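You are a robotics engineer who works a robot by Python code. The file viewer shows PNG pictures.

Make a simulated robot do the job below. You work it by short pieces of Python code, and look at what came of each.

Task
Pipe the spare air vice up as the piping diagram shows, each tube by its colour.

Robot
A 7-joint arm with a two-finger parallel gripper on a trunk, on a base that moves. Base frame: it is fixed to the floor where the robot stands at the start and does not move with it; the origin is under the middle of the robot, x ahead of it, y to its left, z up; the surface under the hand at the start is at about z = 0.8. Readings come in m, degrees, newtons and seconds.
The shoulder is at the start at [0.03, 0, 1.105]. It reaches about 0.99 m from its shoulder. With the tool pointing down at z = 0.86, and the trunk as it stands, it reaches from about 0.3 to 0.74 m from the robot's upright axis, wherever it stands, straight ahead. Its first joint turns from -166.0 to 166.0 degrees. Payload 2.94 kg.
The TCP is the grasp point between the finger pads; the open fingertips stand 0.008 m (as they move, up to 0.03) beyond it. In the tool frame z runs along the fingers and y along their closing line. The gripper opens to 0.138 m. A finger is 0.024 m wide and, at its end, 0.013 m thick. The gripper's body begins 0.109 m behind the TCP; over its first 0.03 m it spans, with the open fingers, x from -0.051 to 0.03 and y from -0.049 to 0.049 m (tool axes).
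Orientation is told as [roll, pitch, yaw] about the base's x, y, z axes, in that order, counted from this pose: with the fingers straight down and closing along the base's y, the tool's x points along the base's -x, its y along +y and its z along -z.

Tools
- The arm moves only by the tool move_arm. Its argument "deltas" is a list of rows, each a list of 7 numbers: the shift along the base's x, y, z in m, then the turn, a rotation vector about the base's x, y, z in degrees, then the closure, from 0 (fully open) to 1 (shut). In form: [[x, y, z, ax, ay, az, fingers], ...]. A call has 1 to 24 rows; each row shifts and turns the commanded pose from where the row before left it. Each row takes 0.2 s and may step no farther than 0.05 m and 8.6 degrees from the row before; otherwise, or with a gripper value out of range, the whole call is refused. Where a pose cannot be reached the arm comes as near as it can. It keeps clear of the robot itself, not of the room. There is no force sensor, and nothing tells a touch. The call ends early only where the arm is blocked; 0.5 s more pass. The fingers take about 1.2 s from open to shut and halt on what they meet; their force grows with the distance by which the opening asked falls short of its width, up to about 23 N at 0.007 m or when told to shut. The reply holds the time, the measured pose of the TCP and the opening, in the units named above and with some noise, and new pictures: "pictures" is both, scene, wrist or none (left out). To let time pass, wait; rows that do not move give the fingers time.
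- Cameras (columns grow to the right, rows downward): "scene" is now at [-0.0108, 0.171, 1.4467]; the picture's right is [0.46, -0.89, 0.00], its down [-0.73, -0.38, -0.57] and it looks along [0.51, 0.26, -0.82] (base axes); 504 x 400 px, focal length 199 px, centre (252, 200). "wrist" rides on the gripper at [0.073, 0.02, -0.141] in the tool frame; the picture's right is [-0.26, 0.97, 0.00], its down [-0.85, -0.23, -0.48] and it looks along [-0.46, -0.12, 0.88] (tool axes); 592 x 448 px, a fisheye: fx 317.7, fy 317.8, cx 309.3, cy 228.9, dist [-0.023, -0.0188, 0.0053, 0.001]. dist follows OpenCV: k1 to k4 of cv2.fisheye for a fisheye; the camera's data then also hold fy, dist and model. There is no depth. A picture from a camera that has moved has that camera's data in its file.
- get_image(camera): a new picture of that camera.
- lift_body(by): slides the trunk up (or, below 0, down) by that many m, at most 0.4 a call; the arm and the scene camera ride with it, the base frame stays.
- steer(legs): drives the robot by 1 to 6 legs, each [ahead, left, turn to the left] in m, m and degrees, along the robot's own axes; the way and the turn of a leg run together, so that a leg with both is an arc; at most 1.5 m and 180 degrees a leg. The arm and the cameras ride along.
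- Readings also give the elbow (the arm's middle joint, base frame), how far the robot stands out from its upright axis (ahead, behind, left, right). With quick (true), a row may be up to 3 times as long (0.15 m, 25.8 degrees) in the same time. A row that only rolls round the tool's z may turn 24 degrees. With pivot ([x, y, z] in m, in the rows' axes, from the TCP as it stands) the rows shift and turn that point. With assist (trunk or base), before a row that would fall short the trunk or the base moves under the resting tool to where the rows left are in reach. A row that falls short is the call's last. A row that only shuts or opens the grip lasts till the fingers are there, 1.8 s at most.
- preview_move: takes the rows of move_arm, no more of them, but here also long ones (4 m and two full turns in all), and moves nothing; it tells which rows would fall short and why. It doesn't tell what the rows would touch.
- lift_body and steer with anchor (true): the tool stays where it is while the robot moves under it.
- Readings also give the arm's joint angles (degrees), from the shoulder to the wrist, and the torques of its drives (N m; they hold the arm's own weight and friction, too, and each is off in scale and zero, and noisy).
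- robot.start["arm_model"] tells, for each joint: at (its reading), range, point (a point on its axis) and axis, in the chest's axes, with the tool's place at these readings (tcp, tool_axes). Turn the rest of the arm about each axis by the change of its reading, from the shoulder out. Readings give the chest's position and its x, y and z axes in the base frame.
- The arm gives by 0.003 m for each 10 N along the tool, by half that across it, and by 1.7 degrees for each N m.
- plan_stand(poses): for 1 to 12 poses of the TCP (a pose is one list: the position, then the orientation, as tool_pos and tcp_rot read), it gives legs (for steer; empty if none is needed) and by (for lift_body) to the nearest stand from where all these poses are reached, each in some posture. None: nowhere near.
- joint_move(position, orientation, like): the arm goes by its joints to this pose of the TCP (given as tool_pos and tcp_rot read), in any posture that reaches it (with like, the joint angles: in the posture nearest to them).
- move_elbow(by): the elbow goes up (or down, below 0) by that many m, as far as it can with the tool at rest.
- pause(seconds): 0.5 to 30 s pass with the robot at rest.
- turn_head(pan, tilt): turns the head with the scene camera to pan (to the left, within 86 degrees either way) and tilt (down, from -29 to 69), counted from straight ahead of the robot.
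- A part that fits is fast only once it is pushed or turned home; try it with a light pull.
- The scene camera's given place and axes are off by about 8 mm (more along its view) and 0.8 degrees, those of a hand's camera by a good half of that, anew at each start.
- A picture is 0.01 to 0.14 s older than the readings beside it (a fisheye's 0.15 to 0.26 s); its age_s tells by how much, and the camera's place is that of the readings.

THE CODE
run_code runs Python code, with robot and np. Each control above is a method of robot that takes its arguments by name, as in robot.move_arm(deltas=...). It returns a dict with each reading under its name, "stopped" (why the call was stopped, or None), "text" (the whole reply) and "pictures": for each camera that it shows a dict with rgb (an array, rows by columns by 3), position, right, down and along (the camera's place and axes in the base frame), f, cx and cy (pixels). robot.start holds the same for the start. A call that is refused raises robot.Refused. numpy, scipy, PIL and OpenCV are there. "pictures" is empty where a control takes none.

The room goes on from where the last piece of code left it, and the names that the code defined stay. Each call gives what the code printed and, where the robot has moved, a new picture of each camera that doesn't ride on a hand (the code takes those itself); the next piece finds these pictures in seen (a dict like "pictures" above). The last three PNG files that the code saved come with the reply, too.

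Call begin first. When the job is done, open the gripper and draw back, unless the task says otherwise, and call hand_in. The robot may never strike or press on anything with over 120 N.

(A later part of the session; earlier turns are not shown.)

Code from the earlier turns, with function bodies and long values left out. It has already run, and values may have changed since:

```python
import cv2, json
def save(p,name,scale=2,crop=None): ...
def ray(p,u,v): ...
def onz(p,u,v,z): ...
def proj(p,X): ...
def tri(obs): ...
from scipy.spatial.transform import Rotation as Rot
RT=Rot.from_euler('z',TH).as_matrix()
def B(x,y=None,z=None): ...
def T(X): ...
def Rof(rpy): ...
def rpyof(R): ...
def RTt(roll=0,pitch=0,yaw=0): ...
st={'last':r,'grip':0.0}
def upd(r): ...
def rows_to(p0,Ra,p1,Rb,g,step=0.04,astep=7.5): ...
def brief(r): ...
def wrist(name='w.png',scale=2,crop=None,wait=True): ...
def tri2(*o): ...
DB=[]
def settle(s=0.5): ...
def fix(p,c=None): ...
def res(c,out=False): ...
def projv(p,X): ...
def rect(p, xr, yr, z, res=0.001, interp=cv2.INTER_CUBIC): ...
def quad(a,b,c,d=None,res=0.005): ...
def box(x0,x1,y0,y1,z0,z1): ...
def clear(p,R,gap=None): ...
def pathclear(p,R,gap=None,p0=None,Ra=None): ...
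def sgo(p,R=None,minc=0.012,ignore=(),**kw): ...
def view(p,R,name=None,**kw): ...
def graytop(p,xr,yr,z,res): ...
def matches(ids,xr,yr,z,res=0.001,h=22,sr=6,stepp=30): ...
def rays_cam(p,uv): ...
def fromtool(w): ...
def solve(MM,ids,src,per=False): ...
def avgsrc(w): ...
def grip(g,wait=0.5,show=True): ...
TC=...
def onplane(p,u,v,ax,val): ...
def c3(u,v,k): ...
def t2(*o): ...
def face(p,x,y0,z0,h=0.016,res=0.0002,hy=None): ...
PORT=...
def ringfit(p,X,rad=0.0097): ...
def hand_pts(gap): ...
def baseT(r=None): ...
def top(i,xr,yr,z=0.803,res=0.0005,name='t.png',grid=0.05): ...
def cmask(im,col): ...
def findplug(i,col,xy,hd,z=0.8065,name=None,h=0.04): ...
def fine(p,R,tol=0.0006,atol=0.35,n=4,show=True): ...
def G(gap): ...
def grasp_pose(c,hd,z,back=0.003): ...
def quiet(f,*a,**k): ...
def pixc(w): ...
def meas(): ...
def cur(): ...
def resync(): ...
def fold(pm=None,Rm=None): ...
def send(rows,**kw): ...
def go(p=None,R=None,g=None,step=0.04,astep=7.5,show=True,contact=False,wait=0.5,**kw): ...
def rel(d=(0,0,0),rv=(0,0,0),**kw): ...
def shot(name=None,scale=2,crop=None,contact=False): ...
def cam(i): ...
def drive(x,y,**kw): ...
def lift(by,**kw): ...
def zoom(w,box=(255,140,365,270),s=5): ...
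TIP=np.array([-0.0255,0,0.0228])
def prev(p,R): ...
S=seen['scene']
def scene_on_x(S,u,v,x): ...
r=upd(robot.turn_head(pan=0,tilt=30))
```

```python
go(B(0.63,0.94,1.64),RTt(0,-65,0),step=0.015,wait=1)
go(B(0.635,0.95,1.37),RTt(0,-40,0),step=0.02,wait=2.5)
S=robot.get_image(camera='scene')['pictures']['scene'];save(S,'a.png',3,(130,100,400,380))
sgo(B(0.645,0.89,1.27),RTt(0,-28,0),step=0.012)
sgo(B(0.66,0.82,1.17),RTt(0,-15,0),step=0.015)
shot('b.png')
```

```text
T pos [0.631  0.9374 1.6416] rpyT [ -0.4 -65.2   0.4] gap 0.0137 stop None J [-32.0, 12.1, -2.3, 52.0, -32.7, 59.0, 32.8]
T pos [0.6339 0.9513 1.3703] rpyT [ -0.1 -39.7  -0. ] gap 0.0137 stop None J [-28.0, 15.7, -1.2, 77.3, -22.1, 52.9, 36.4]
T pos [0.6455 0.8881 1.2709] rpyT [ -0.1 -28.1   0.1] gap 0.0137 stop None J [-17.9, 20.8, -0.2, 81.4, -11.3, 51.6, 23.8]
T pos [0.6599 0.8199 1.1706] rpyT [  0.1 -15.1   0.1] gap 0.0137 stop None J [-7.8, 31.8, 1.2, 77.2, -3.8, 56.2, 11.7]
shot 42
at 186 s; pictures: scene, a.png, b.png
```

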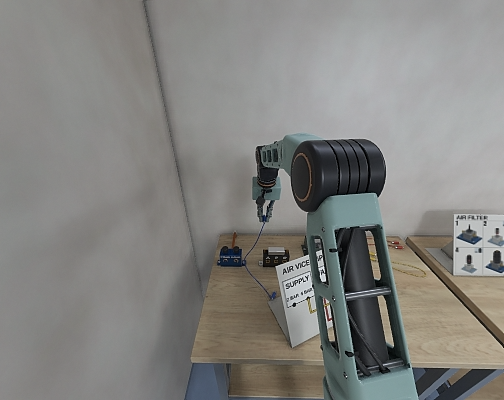

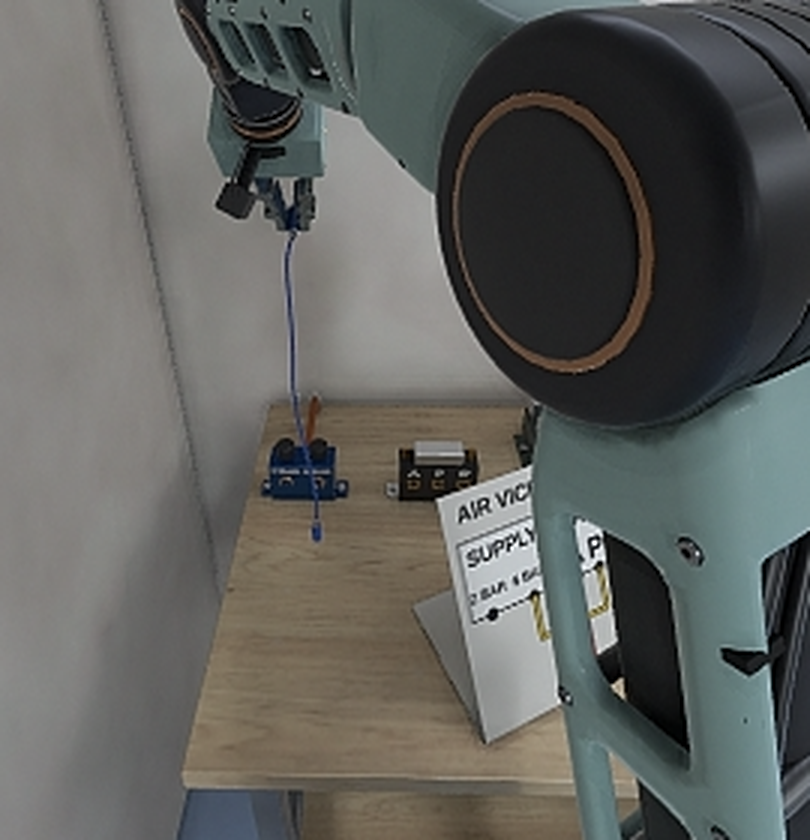

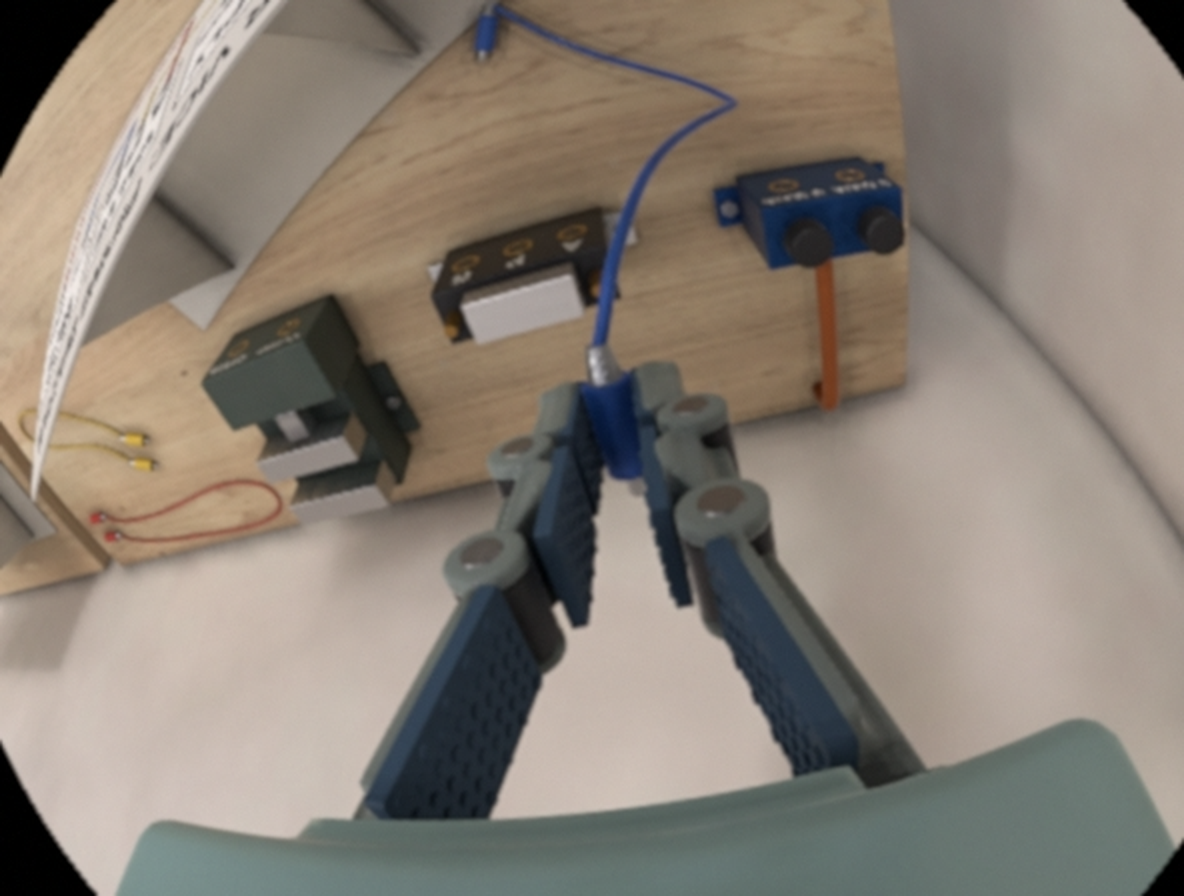

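```python
print(T(onz(cam(-1),242,17,0.8065)))
sgo(B(0.66,0.82,1.15),RTt(0,0,0),step=0.015)
shot('b.png')
top(-1,(0.4,0.8),(0.6,1.05),z=0.8065,res=0.0005)
S=robot.get_image(camera='scene')['pictures']['scene'];save(S,'a.png',5,(190,180,340,370))
```

```text
[0.5662 0.7706 0.8065]
T pos [0.6592 0.8179 1.1488] rpyT [-0.1 -0.2  0.1] gap 0.0137 stop None J [-6.6, 45.1, 2.1, 56.2, -1.8, 78.6, 9.6]
shot 43
at 187 s; pictures: scene, b.png, t.png, a.png
```

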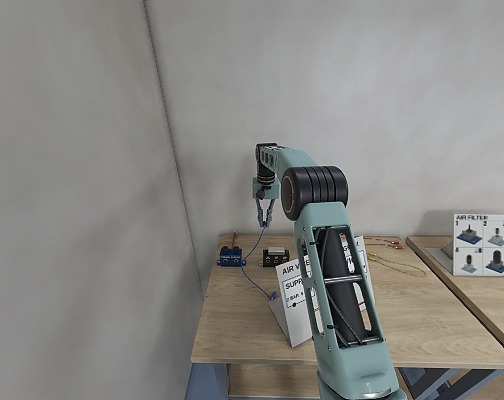

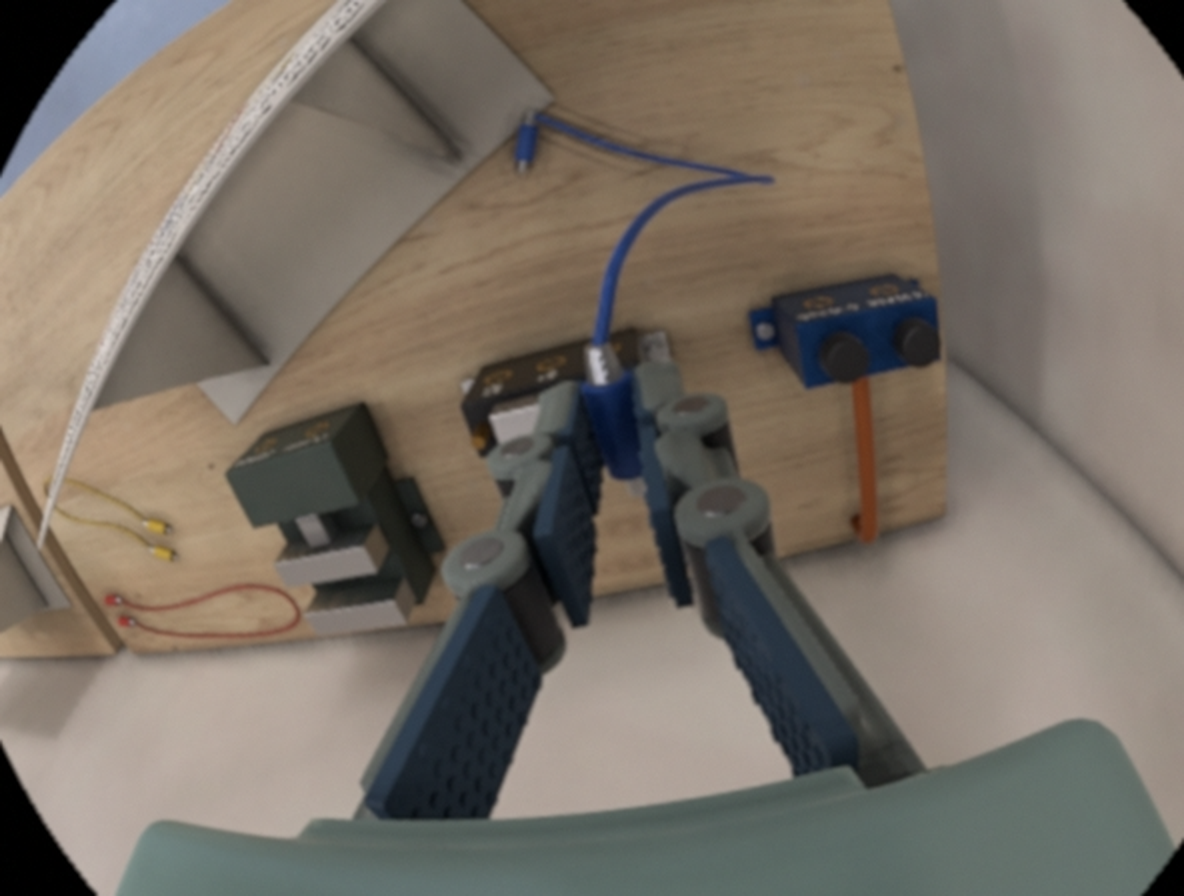

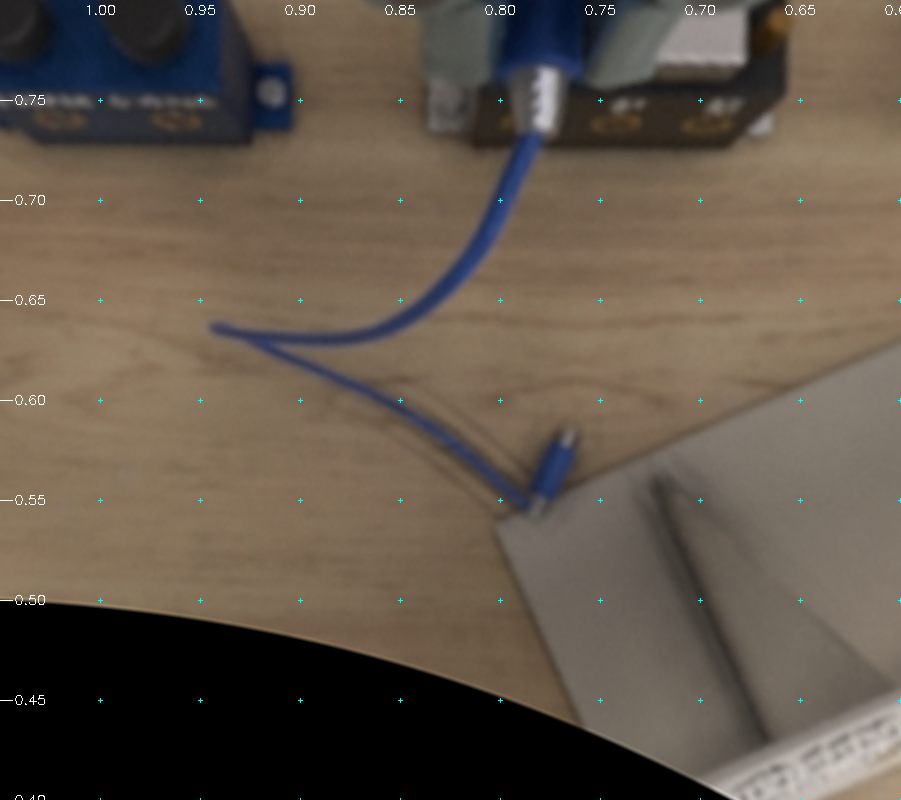

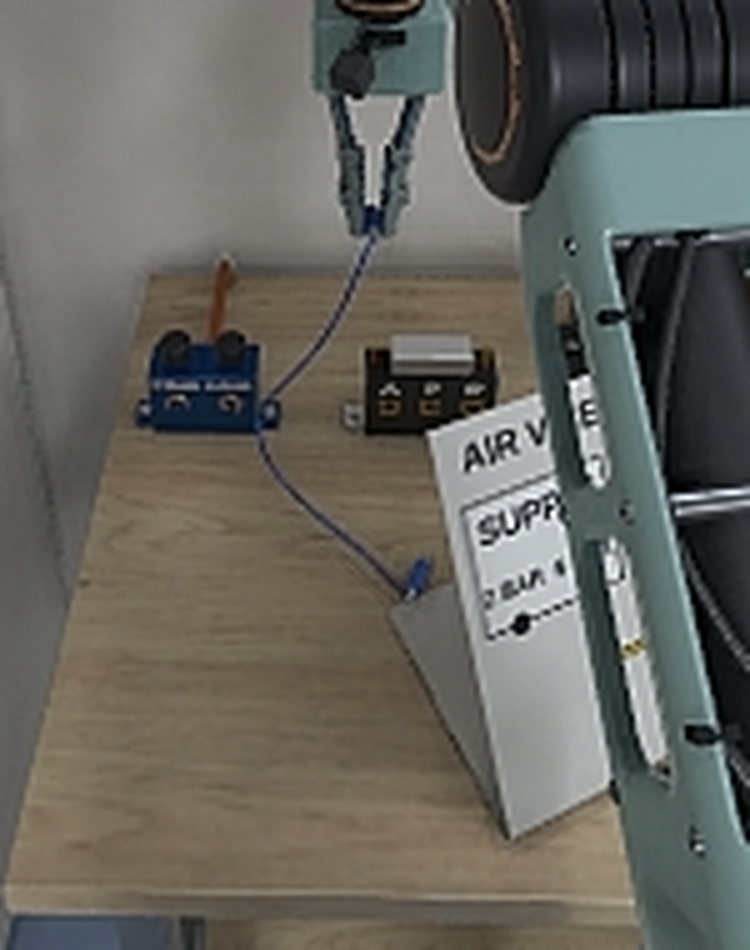

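```python
def path(pts,step=0.015,minc=0.012,astep=7.5,wait=0.5,ignore=()):
    p0,Ra=cur();rows=[]
    for p,R in pts:
        c=pathclear(p,R,None,p0,Ra)
        if any(v<minc and k not in ignore for k,v in c.items()): raise Exception(f'too close {T(p)} {c}')
        rows+=rows_to(p0,Ra,p,R,st['grip'],step,astep);p0,Ra=p,R
    send(rows);r=settle(wait)
    if not fold(): print(r['text']);resync();raise Exception('off')
    brief(r)
path([(B(0.62,0.84,1.28),RTt(0,-20,0)),(B(0.61,0.86,1.38),RTt(0,-30,0)),(B(0.63,0.97,1.37),RTt(0,-30,0))],wait=3)
S=robot.get_image(camera='scene')['pictures']['scene'];save(S,'a.png',4,(170,130,340,370))
path([(B(0.635,0.93,1.335),RTt(0,-28,0)),(B(0.645,0.86,1.30),RTt(0,-22,0)),(B(0.655,0.78,1.26),RTt(0,-14,0)),(B(0.665,0.70,1.20),RTt(0,-6,0))],step=0.015)
shot('b.png')
```

```text
T pos [0.6299 0.9706 1.3708] rpyT [ -0.1 -29.7   0.1] gap 0.0137 stop None J [-25.1, 23.6, 3.2, 61.4, -16.3, 69.2, 31.3]
T pos [0.6656 0.7009 1.2008] rpyT [ 0.1 -6.2 -0.1] gap 0.0137 stop None J [4.4, 38.1, 1.9, 60.4, -1.0, 75.3, -1.5]
shot 44
at 203 s; pictures: scene, a.png, b.png
```

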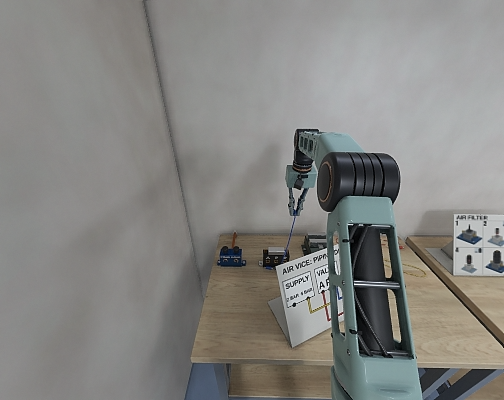

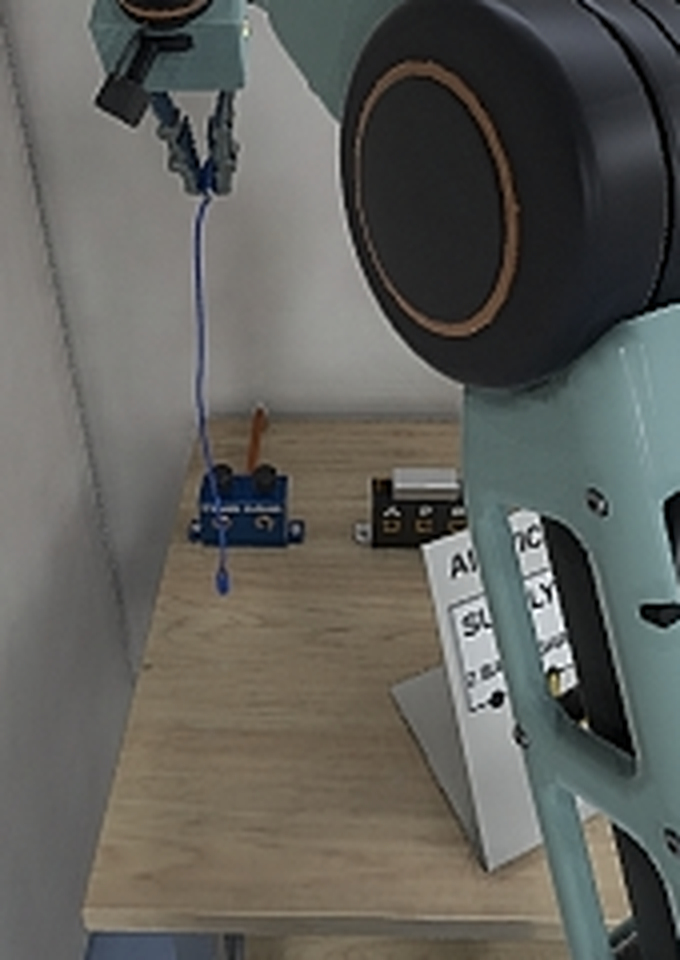

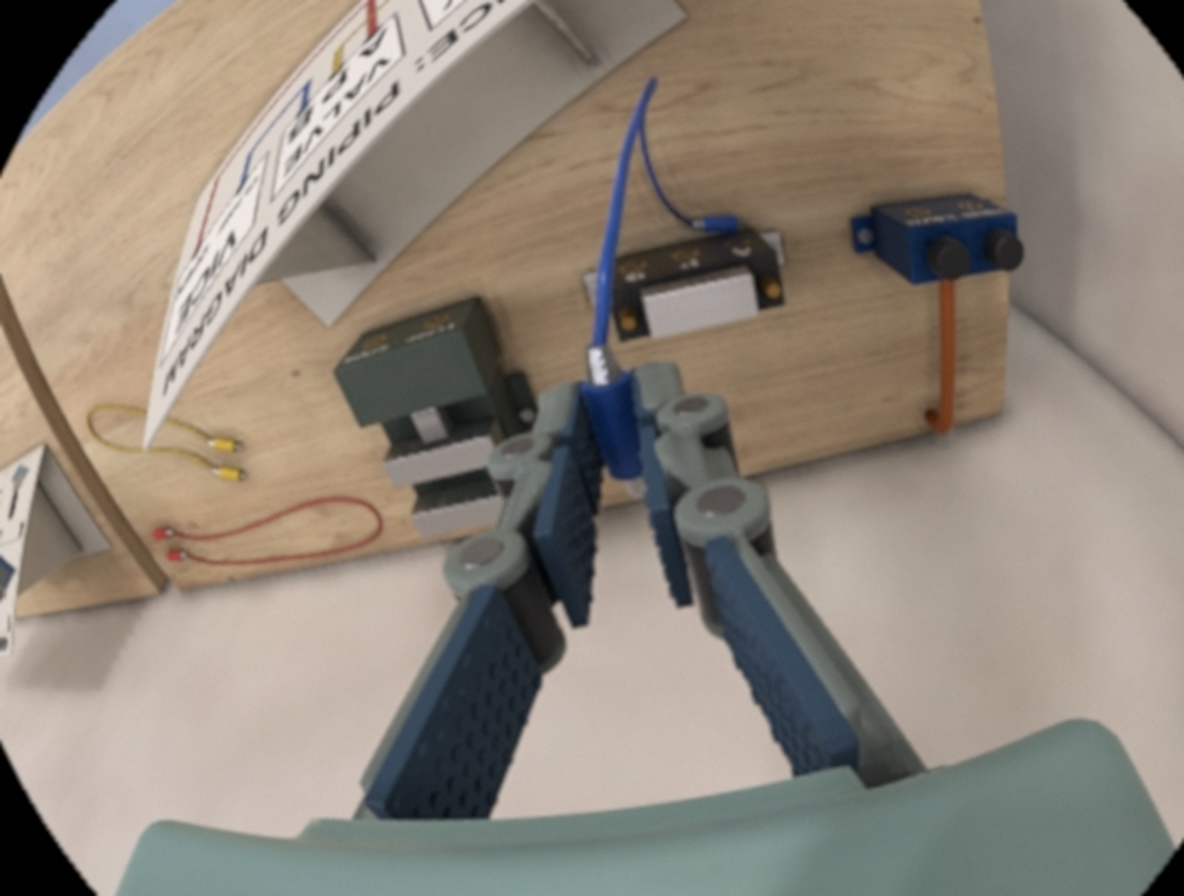

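```python
path([(B(0.64,0.85,1.19),RTt(0,-5,0)),(B(0.62,0.95,1.12),RTt(0,0,0))],step=0.015)
shot('a.png')
path([(B(0.64,0.95,1.0),RTt(0,0,0))],step=0.015)
shot('b.png')
```

```text
T pos [0.6201 0.9516 1.1203] rpyT [ 0.   0.  -0.1] gap 0.0137 stop None J [-18.2, 45.4, 3.7, 60.5, -2.8, 74.1, 22.9]
shot 45
T pos [0.6383 0.9514 0.9989] rpyT [ 0.   0.  -0.1] gap 0.0137 stop None J [-17.9, 56.1, 3.3, 61.0, -3.1, 63.0, 22.4]
shot 46
at 211 s; pictures: scene, a.png, b.png
```

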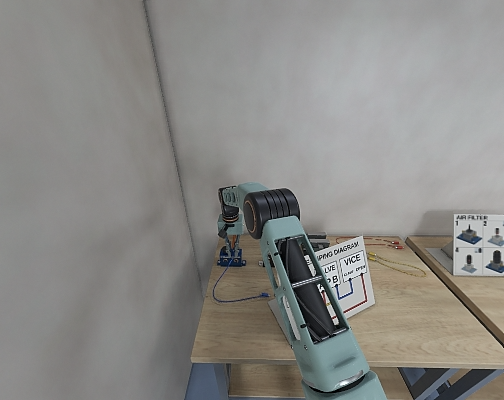

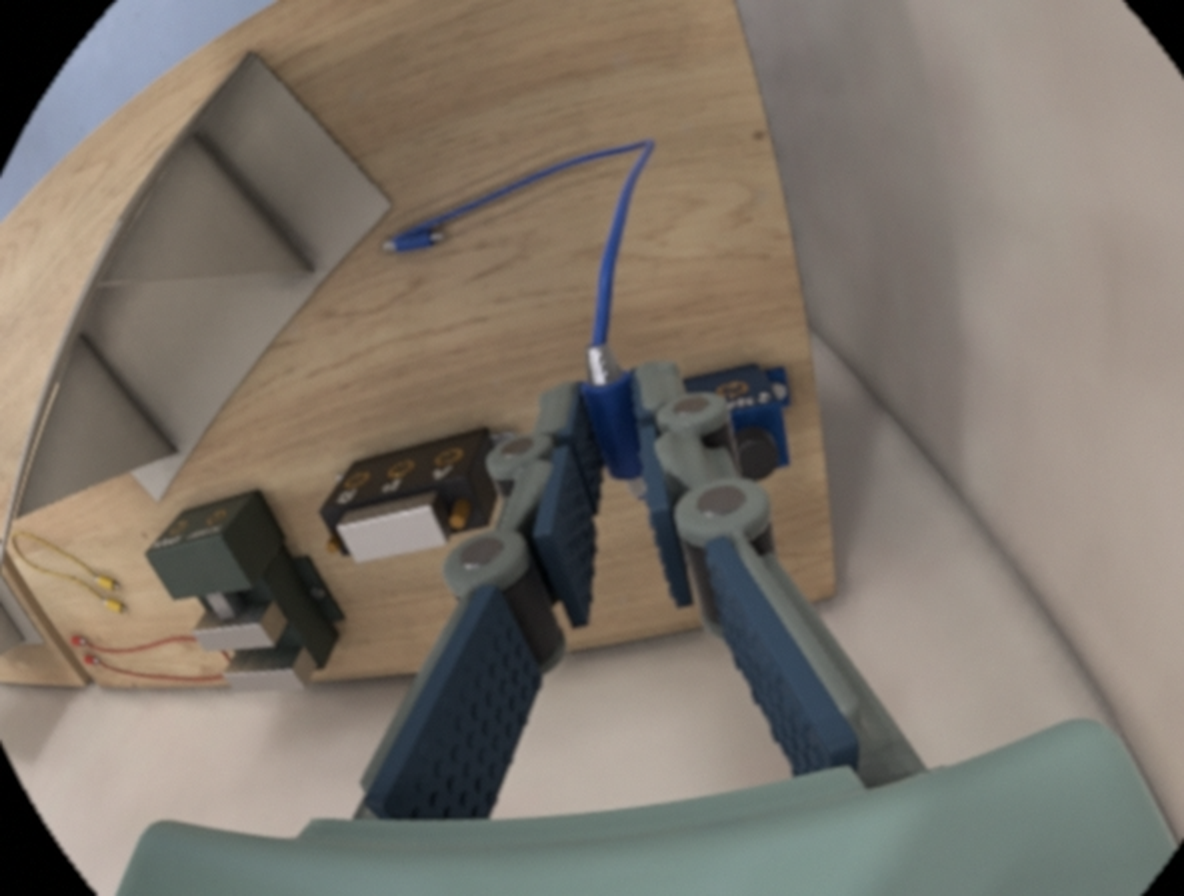

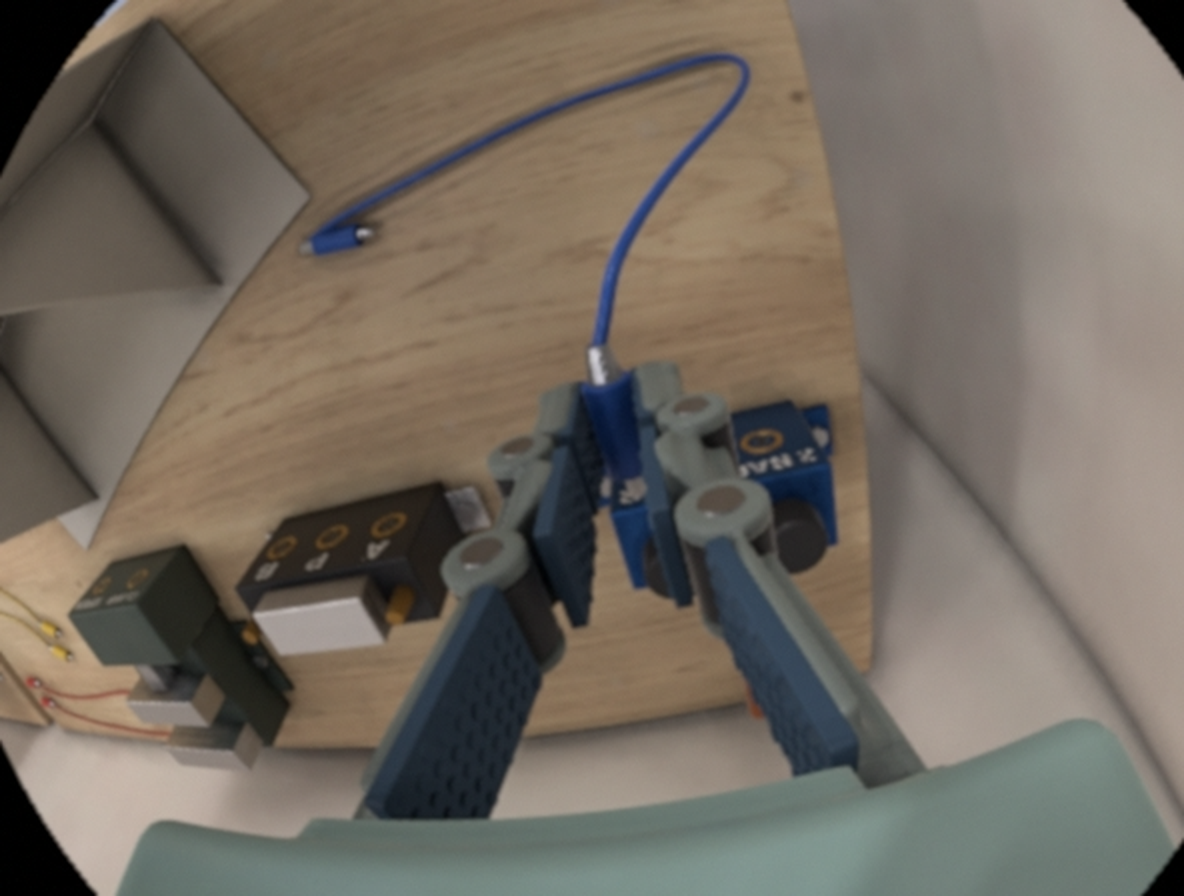

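```python
def ins_pose(k,dist,roll,dy=0,dz=0,pitch=0):
    R=RTt(roll,pitch,0) if pitch==0 else RT@Rot.from_euler('y',pitch,degrees=True).as_matrix()@Rof([roll,0,0])
    return B(PORT[k]+[-dist,dy,dz])-R@TIP,R
p,R=ins_pose('CLAMP',0.02,-18)
print(T(p),prev(p,R))
path([(B(0.665,0.85,0.92),RTt(-5,0,0)),(B(0.678,0.70,0.885),RTt(-15,0,0))],step=0.015)
shot('a.png')
path([(B(0.68,0.60,0.875),RTt(-18,0,0)),(p,R)],step=0.012)
shot('b.png')
print(st['last']['elbow'],T(st['last']['elbow']))
```

```text
[0.6809 0.5438 0.8653] every row is in reach
T pos [0.6784 0.7001 0.8853] rpyT [-15.2   0.1  -0.3] gap 0.0137 stop None J [-6.2, 67.6, -6.3, 60.0, -11.5, 54.5, 11.9]
shot 47
T pos [0.6806 0.5455 0.8656] rpyT [-17.9   0.3  -0.2] gap 0.0137 stop None J [5.8, 71.9, -8.0, 55.3, -13.2, 51.8, 1.3]
shot 48
[0.219, 0.7607, 1.3069] [0.3845 0.6919 1.3069]
at 220 s; pictures: scene, a.png, b.png
```

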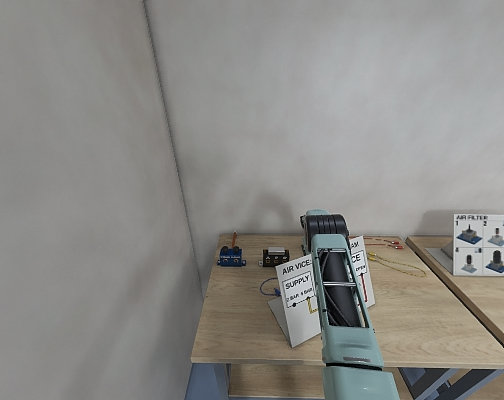

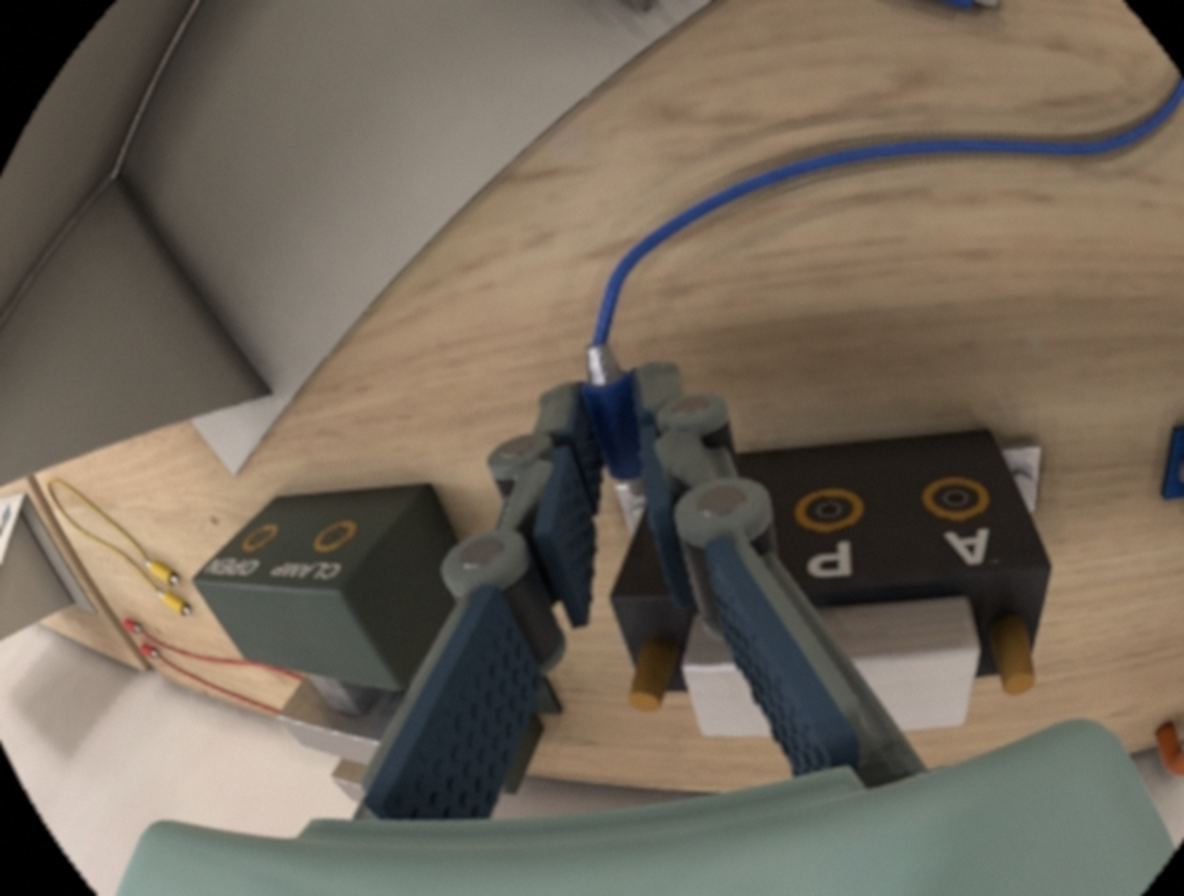

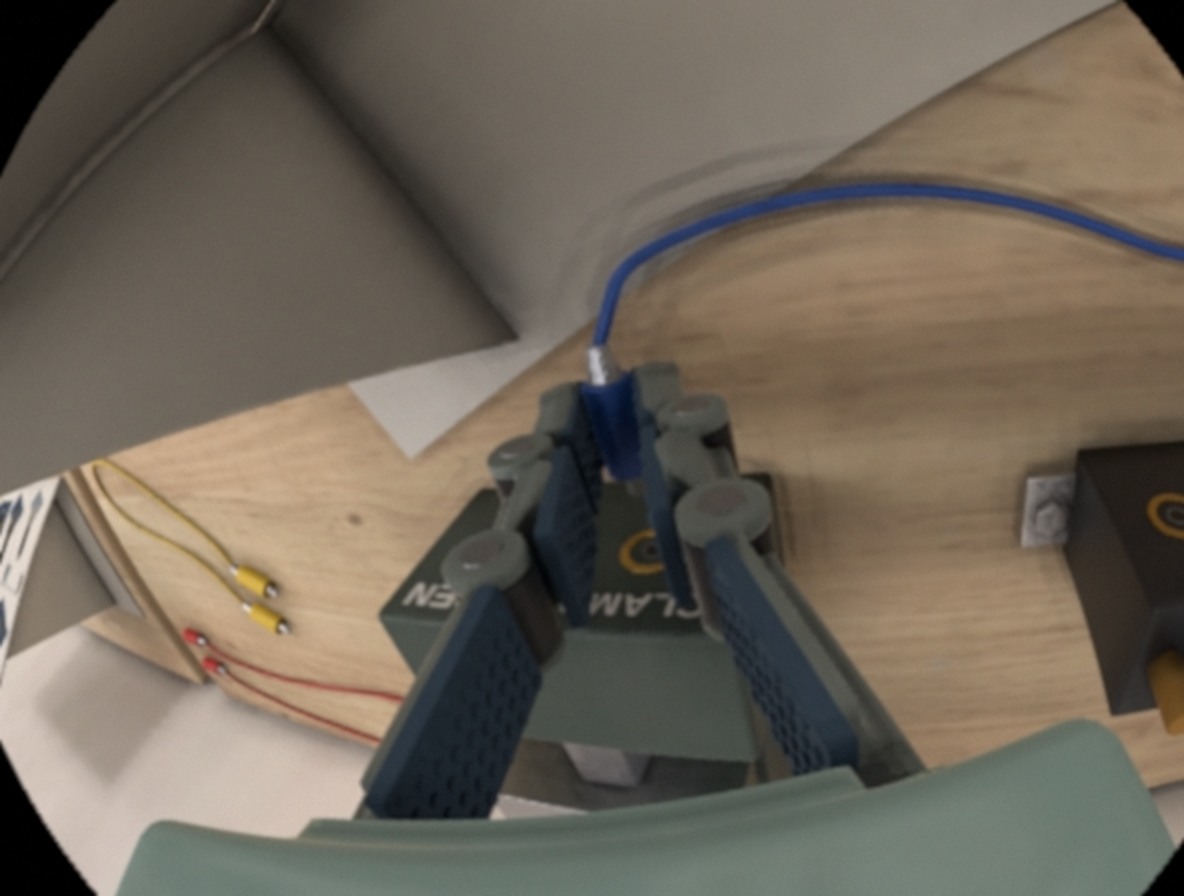

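```python
def overlay(i,k,box=(285,205,355,305),s=8):
    w=DB[i];p=cam(i);im=zoom(w,box,s).copy()
    im=(255*(im/255.)**0.7).astype(np.uint8)
    px=lambda uv:(int(round((uv[0]+.5-box[0])*s)),int(round((uv[1]+.5-box[1])*s)))
    for rad in(0.0097,0.0025):
        for a in np.linspace(0,2*np.pi,24 if rad>.005 else 10,endpoint=False):
            cv2.circle(im,px(projv(p,B(PORT[k]+[0,rad*np.cos(a),rad*np.sin(a)]))),1,(0,255,0),-1)
    tp=T(w['tool'][0]+w['tool'][1]@TIP);d=PORT[k][0]-tp[0]
    cv2.drawMarker(im,px(projv(TC,TIP)),(255,0,0),cv2.MARKER_CROSS,12,1)
    cv2.drawMarker(im,px(projv(TC,TIP+[-d,0,0])),(255,255,0),cv2.MARKER_TILTED_CROSS,10,1)
    print('tip-port mm',np.round((tp-PORT[k])*1000,1))
    return im
a=overlay(-1,'CLAMP')
p,R=ins_pose('CLAMP',0.006,-18);go(p,R,step=0.007);shot()
b=overlay(-1,'CLAMP')
save(np.hstack([a,b]),'a.png',1)
```

```text
tip-port mm [-20.2   0.3   0.1]
T pos [0.6945 0.5449 0.8654] rpyT [-17.9   0.3  -0.2] gap 0.0137 stop None J [6.2, 74.8, -7.6, 49.0, -12.9, 55.1, 0.6]
shot 49
tip-port mm [-6.1  0.3  0. ]
at 222 s; pictures: scene, a.png
```

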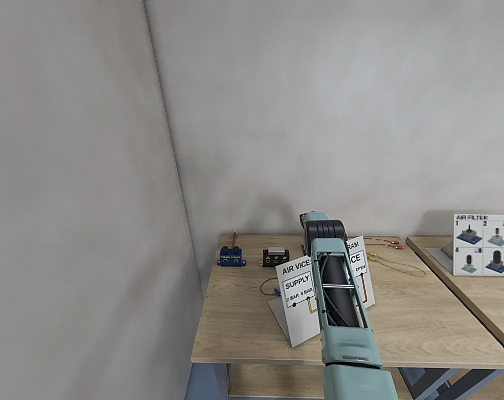

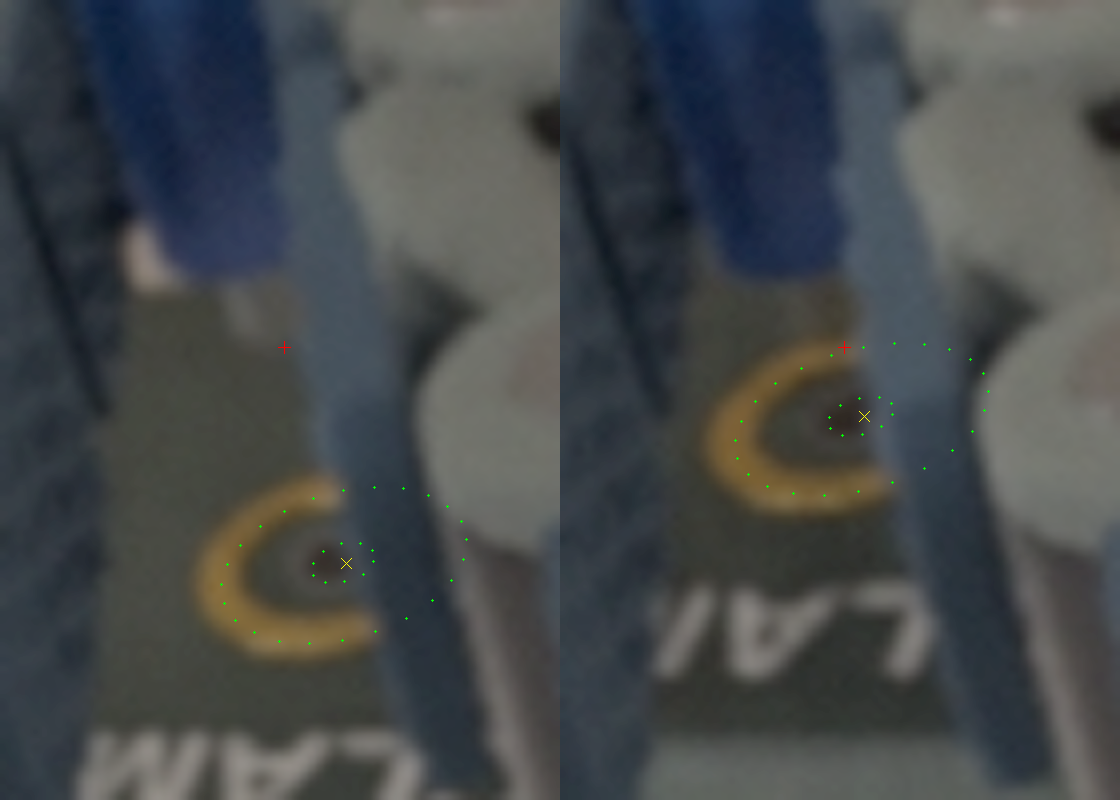

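```python
ims=[]
print(st['last']['joint torques'])
for d in (0.003,-0.001,-0.005,-0.008,-0.011):
    p,R=ins_pose('CLAMP',d,-18);print(d,end=' ');go(p,R,step=0.002,contact=True,show=False)
    w=quiet(shot,contact=True);ims.append(zoom(w,(275,160,355,310),4))
    print('   camlag',np.round(T(w['camtool'][0]-cur()[0])*1000,1))
save(np.hstack(ims),'a.png',1)
```

```text
[-0.43, -26.07, -2.55, -8.9, -0.41, -0.01, 0.02]
0.003 lag mm [ 0.4 -0.2 -1.3] deg [ 0.1  0.3 -0.2] tq [-0.41, -26.29, -2.62, -8.8, -0.38, -0.01, 0.01]
   camlag [-0.2  1.1 -0.9]
-0.001 lag mm [-0.4  0.7  1.7] deg [ 0.1  0.2 -0.2] tq [0.47, -26.97, -3.4, -9.83, -0.76, -0.63, 0.06]
   camlag [-1.1  1.9  0.5]
-0.005 lag mm [-3.3  1.7  1.6] deg [ 0.   0.5 -0.2] tq [0.08, -26.27, -2.85, -10.23, -0.68, -1.44, 0.07]
   camlag [-3.3  0.9  0.6]
-0.008 lag mm [-3.6  2.4  0.3] deg [ 0.1  0.7 -0.2] tq [0.83, -28.2, -3.6, -12.1, -1.09, -2.82, 0.1]
   camlag [-5.2  1.   0.1]
-0.011 lag mm [-5.6  1.7  1.1] deg [ 0.2  1.  -0.3] tq [0.2, -28.62, -3.34, -13.57, -1.08, -4.03, 0.09]
   camlag [-5.5  2.   1.2]
at 228 s; pictures: scene, a.png
```

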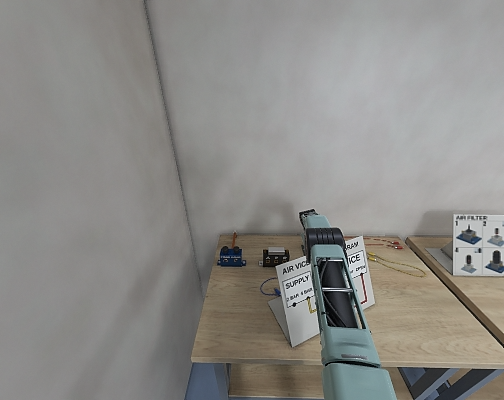

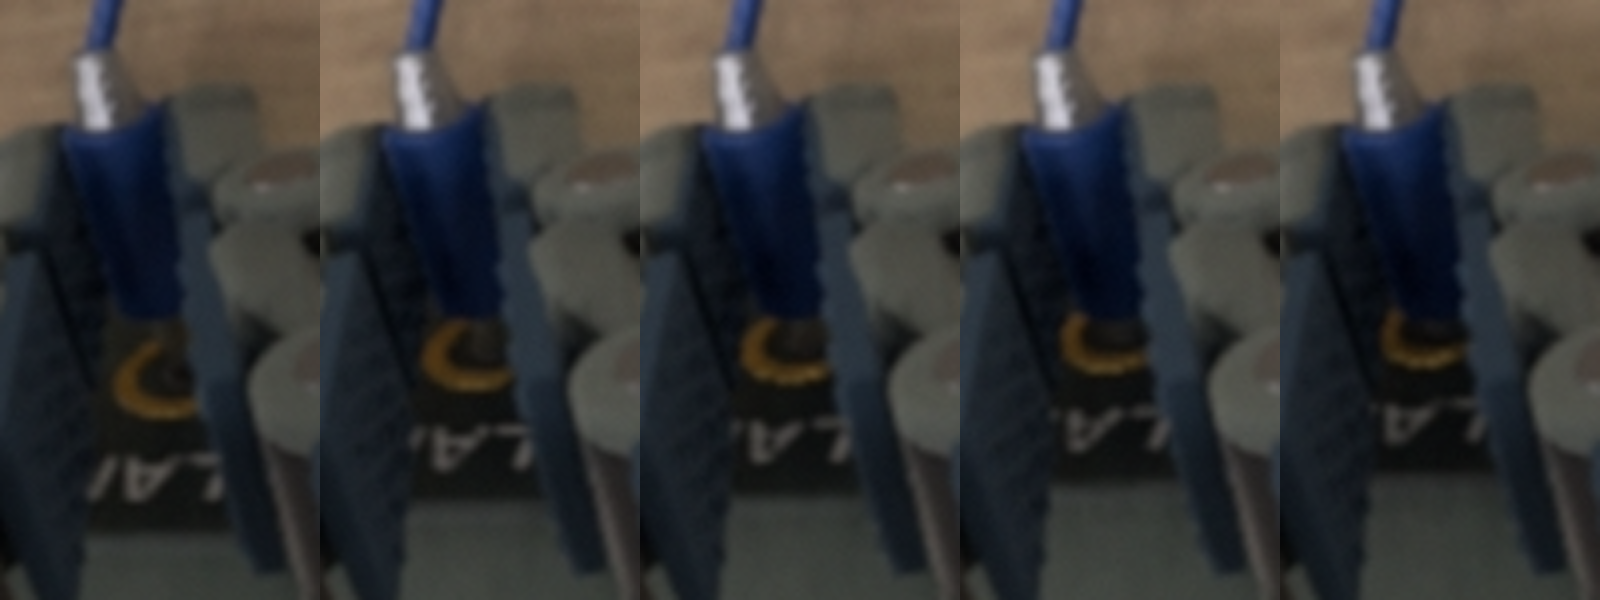

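```python
AM=robot.start['arm_model']
def fk(r):
    q=np.radians(np.array(r['joint angles'])-np.array(AM['at']));Rr=np.eye(3);t=np.zeros(3);A=[];Pn=[]
    for k in range(7):
        a=Rr@np.array(AM['axis'][k]);pt=Rr@np.array(AM['point'][k])+t;A.append(a);Pn.append(pt)
        Q=Rot.from_rotvec(a/np.linalg.norm(a)*q[k]).as_matrix();Rr=Q@Rr;t=Q@(t-pt)+pt
    C=np.array(r['chest axes']).T;c=np.array(r['chest position'])
    return np.array(A)@C.T,np.array(Pn)@C.T+c,C@(Rr@np.array(AM['tcp'])+t)+c
def force(tq0,r=None):
    r=r or st['last'];A,Pn,tcp=fk(r);X=tcp+meas()[1]@np.array([-0.01,0,0.023])
    J=np.cross(A,X-Pn);w=1/np.array([.5,.9,.4,.5,.08,.08,.05])
    return T(np.linalg.lstsq(J*w[:,None],(np.array(r['joint torques'])-tq0)*w,rcond=None)[0])
tq0=np.array([-0.41,-26.4,-2.62,-8.8,-0.38,-0.01,0.01])
print(fk(st['last'])[2],meas()[0],'F',force(tq0))
ims=[zoom(DB[-1],(275,160,355,310),4)]
for d in (-0.013,-0.015,-0.017):
    p,R=ins_pose('CLAMP',d,-18);print(d,end=' ');go(p,R,step=0.002,contact=True,show=False)
    w=quiet(shot,contact=True);ims.append(zoom(w,(275,160,355,310),4))
    F=force(tq0);print('   camlag',np.round(T(w['camtool'][0]-cur()[0])*1000,1),'F',np.round(F,1))
    if F[0]>22: break
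save(np.hstack(ims),'a.png',1)
```

```text
[0.5652 0.6898 0.8665] [0.5655 0.6905 0.8664] F [13.6712 -4.4867 -4.1458]
-0.013 lag mm [-7.5  1.7 -0.1] deg [ 0.2  1.2 -0.4] tq [-0.05, -29.55, -3.25, -14.39, -1.13, -4.78, 0.09]
   camlag [-7.   1.3  1.7] F [16.2 -4.8 -4.4]
-0.015 lag mm [-5.7  1.4  0.9] deg [ 0.1  0.9 -0.3] tq [0.36, -29.03, -3.44, -13.44, -1.14, -4.02, 0.07]
   camlag [-6.4  1.4  1.1] F [13.6 -4.6 -3.8]
-0.017 lag mm [-7.7  1.5  0.9] deg [ 0.1  1.2 -0.2] tq [-0.07, -30.88, -3.3, -14.92, -1.27, -5.01, 0.04]
   camlag [-8.4  1.4  1.2] F [17.  -4.9 -3.1]
at 232 s; pictures: scene, a.png
```

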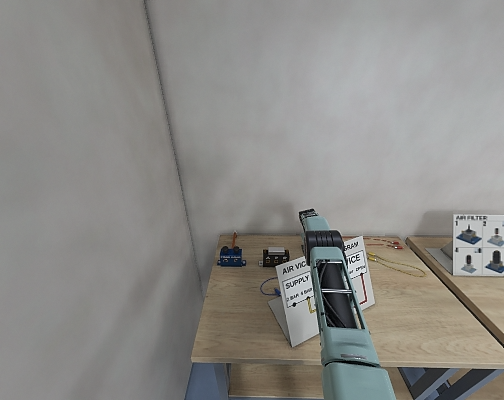

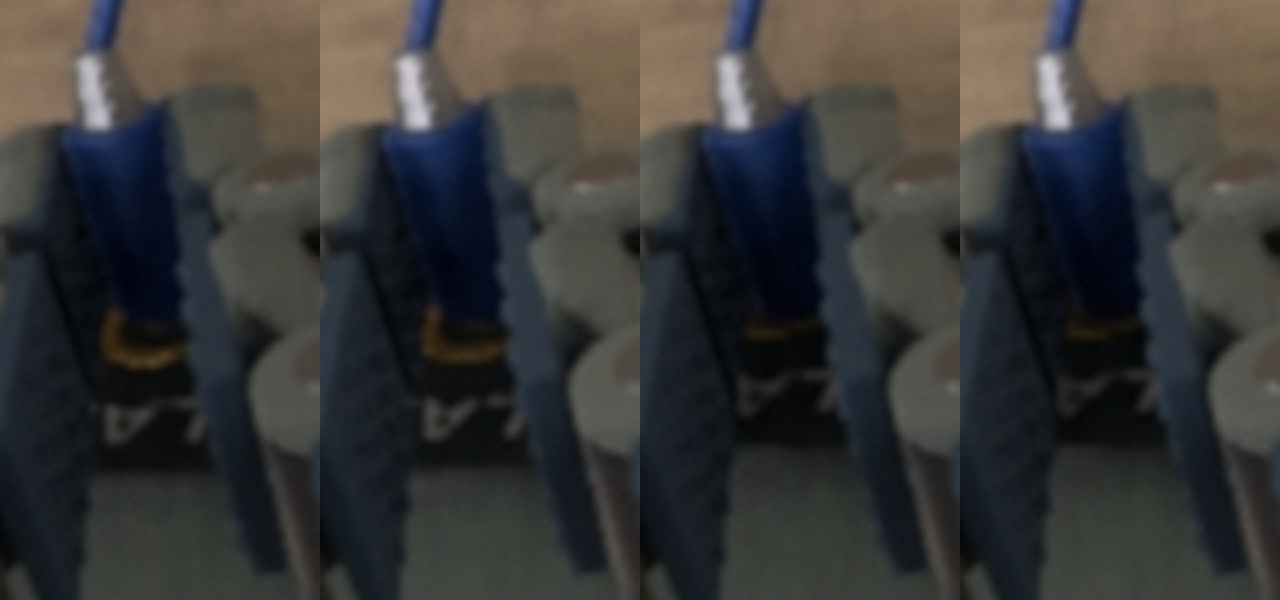

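```python
def stepto(k,d,roll,dy=0,dz=0,step=0.002,pitch=0):
    p,R=ins_pose(k,d,roll,dy,dz,pitch);quiet(go,p,R,step=step,contact=True,show=False)
    w=quiet(shot,contact=True)
    pm=(w['camtool'][0]+w['rawtool'][0])/2;tp=T(pm+meas()[1]@TIP)-PORT[k];F=force(tq0)
    print(f'cmd {-d*1000:.1f}  tip',np.round(tp*1000,1),'F',np.round(F,1),'gap',st['last']['finger_gap'])
    return w,F,tp
ims=[zoom(DB[-1],(275,160,355,310),4)]
for d,dy,dz in ((-0.019,0.0007,0.0005),(-0.010,0.0012,0.0008),(-0.0075,0.0012,0.0008),(-0.0055,0.0012,0.0008)):
    w,F,tp=stepto('CLAMP',d,-18,dy,dz);ims.append(zoom(w,(275,160,355,310),4))
save(np.hstack(ims),'a.png',1)
```

```text
cmd 19.0  tip [8.7 1.9 0.6] F [19.1 -5.2 -3.5] gap 0.0137
cmd 10.0  tip [8.6 1.6 0.9] F [ 2.5 -0.3  0.8] gap 0.0137
cmd 7.5  tip [9.1 1.4 0.5] F [-4.3  0.3  1.1] gap 0.0137
cmd 5.5  tip [ 8.7  1.3 -0.2] F [-6.4  0.6  1.8] gap 0.0137
at 237 s; pictures: scene, a.png
```

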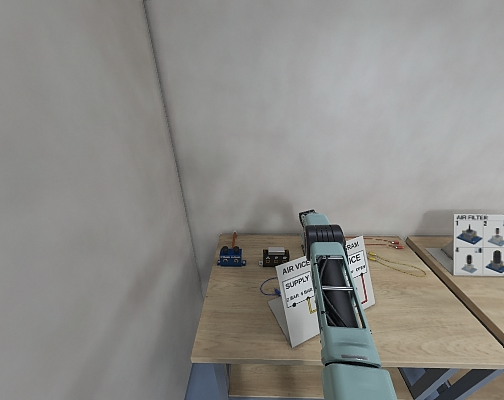

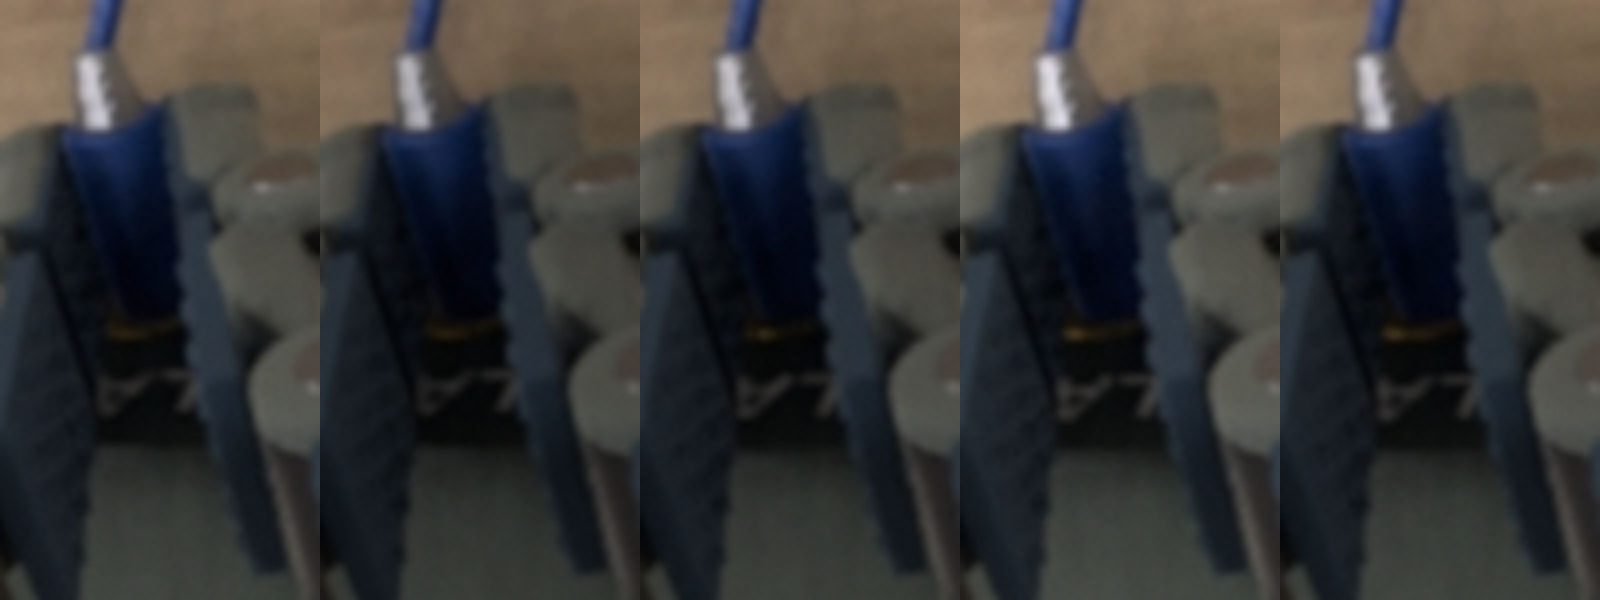

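```python
stepto('CLAMP',-0.0088,-18,0.0014,0.0006)
grip(G(0.028))
p,R=cur()
path([(p-R[:,2]*0.02+B(-0.004,0,0),R),(p-R[:,2]*0.035+B(-0.015,0.01,0),R)],step=0.007,minc=0.0)
shot('a.png',4,(200,120,420,330))
path([(B(0.68,0.65,0.93),RTt(-15,0,0)),(B(0.66,0.80,0.99),RTt(0,0,0))],step=0.025)
grip(0.3)
shot('b.png')
top(-1,(0.4,0.8),(0.5,1.05),z=0.8065,res=0.0005);
```

```text
cmd 8.8  tip [8.4 1.5 0.2] F [-2.6  0.2  0.4] gap 0.0137
grip 0.7971014492753623 gap 0.0274
T pos [0.6948 0.564  0.8995] rpyT [-18.2  -0.1   0.1] gap 0.0274 stop None J [4.1, 69.7, -7.9, 53.8, -13.0, 55.5, 1.7]
shot 63
T pos [0.6612 0.799  0.9924] rpyT [-0.1 -0.2 -0. ] gap 0.0274 stop None J [-4.4, 53.6, 2.3, 67.1, -2.3, 59.3, 8.2]
grip 0.3 gap 0.0961
shot 64
at 246 s; pictures: scene, a.png, b.png, t.png
```

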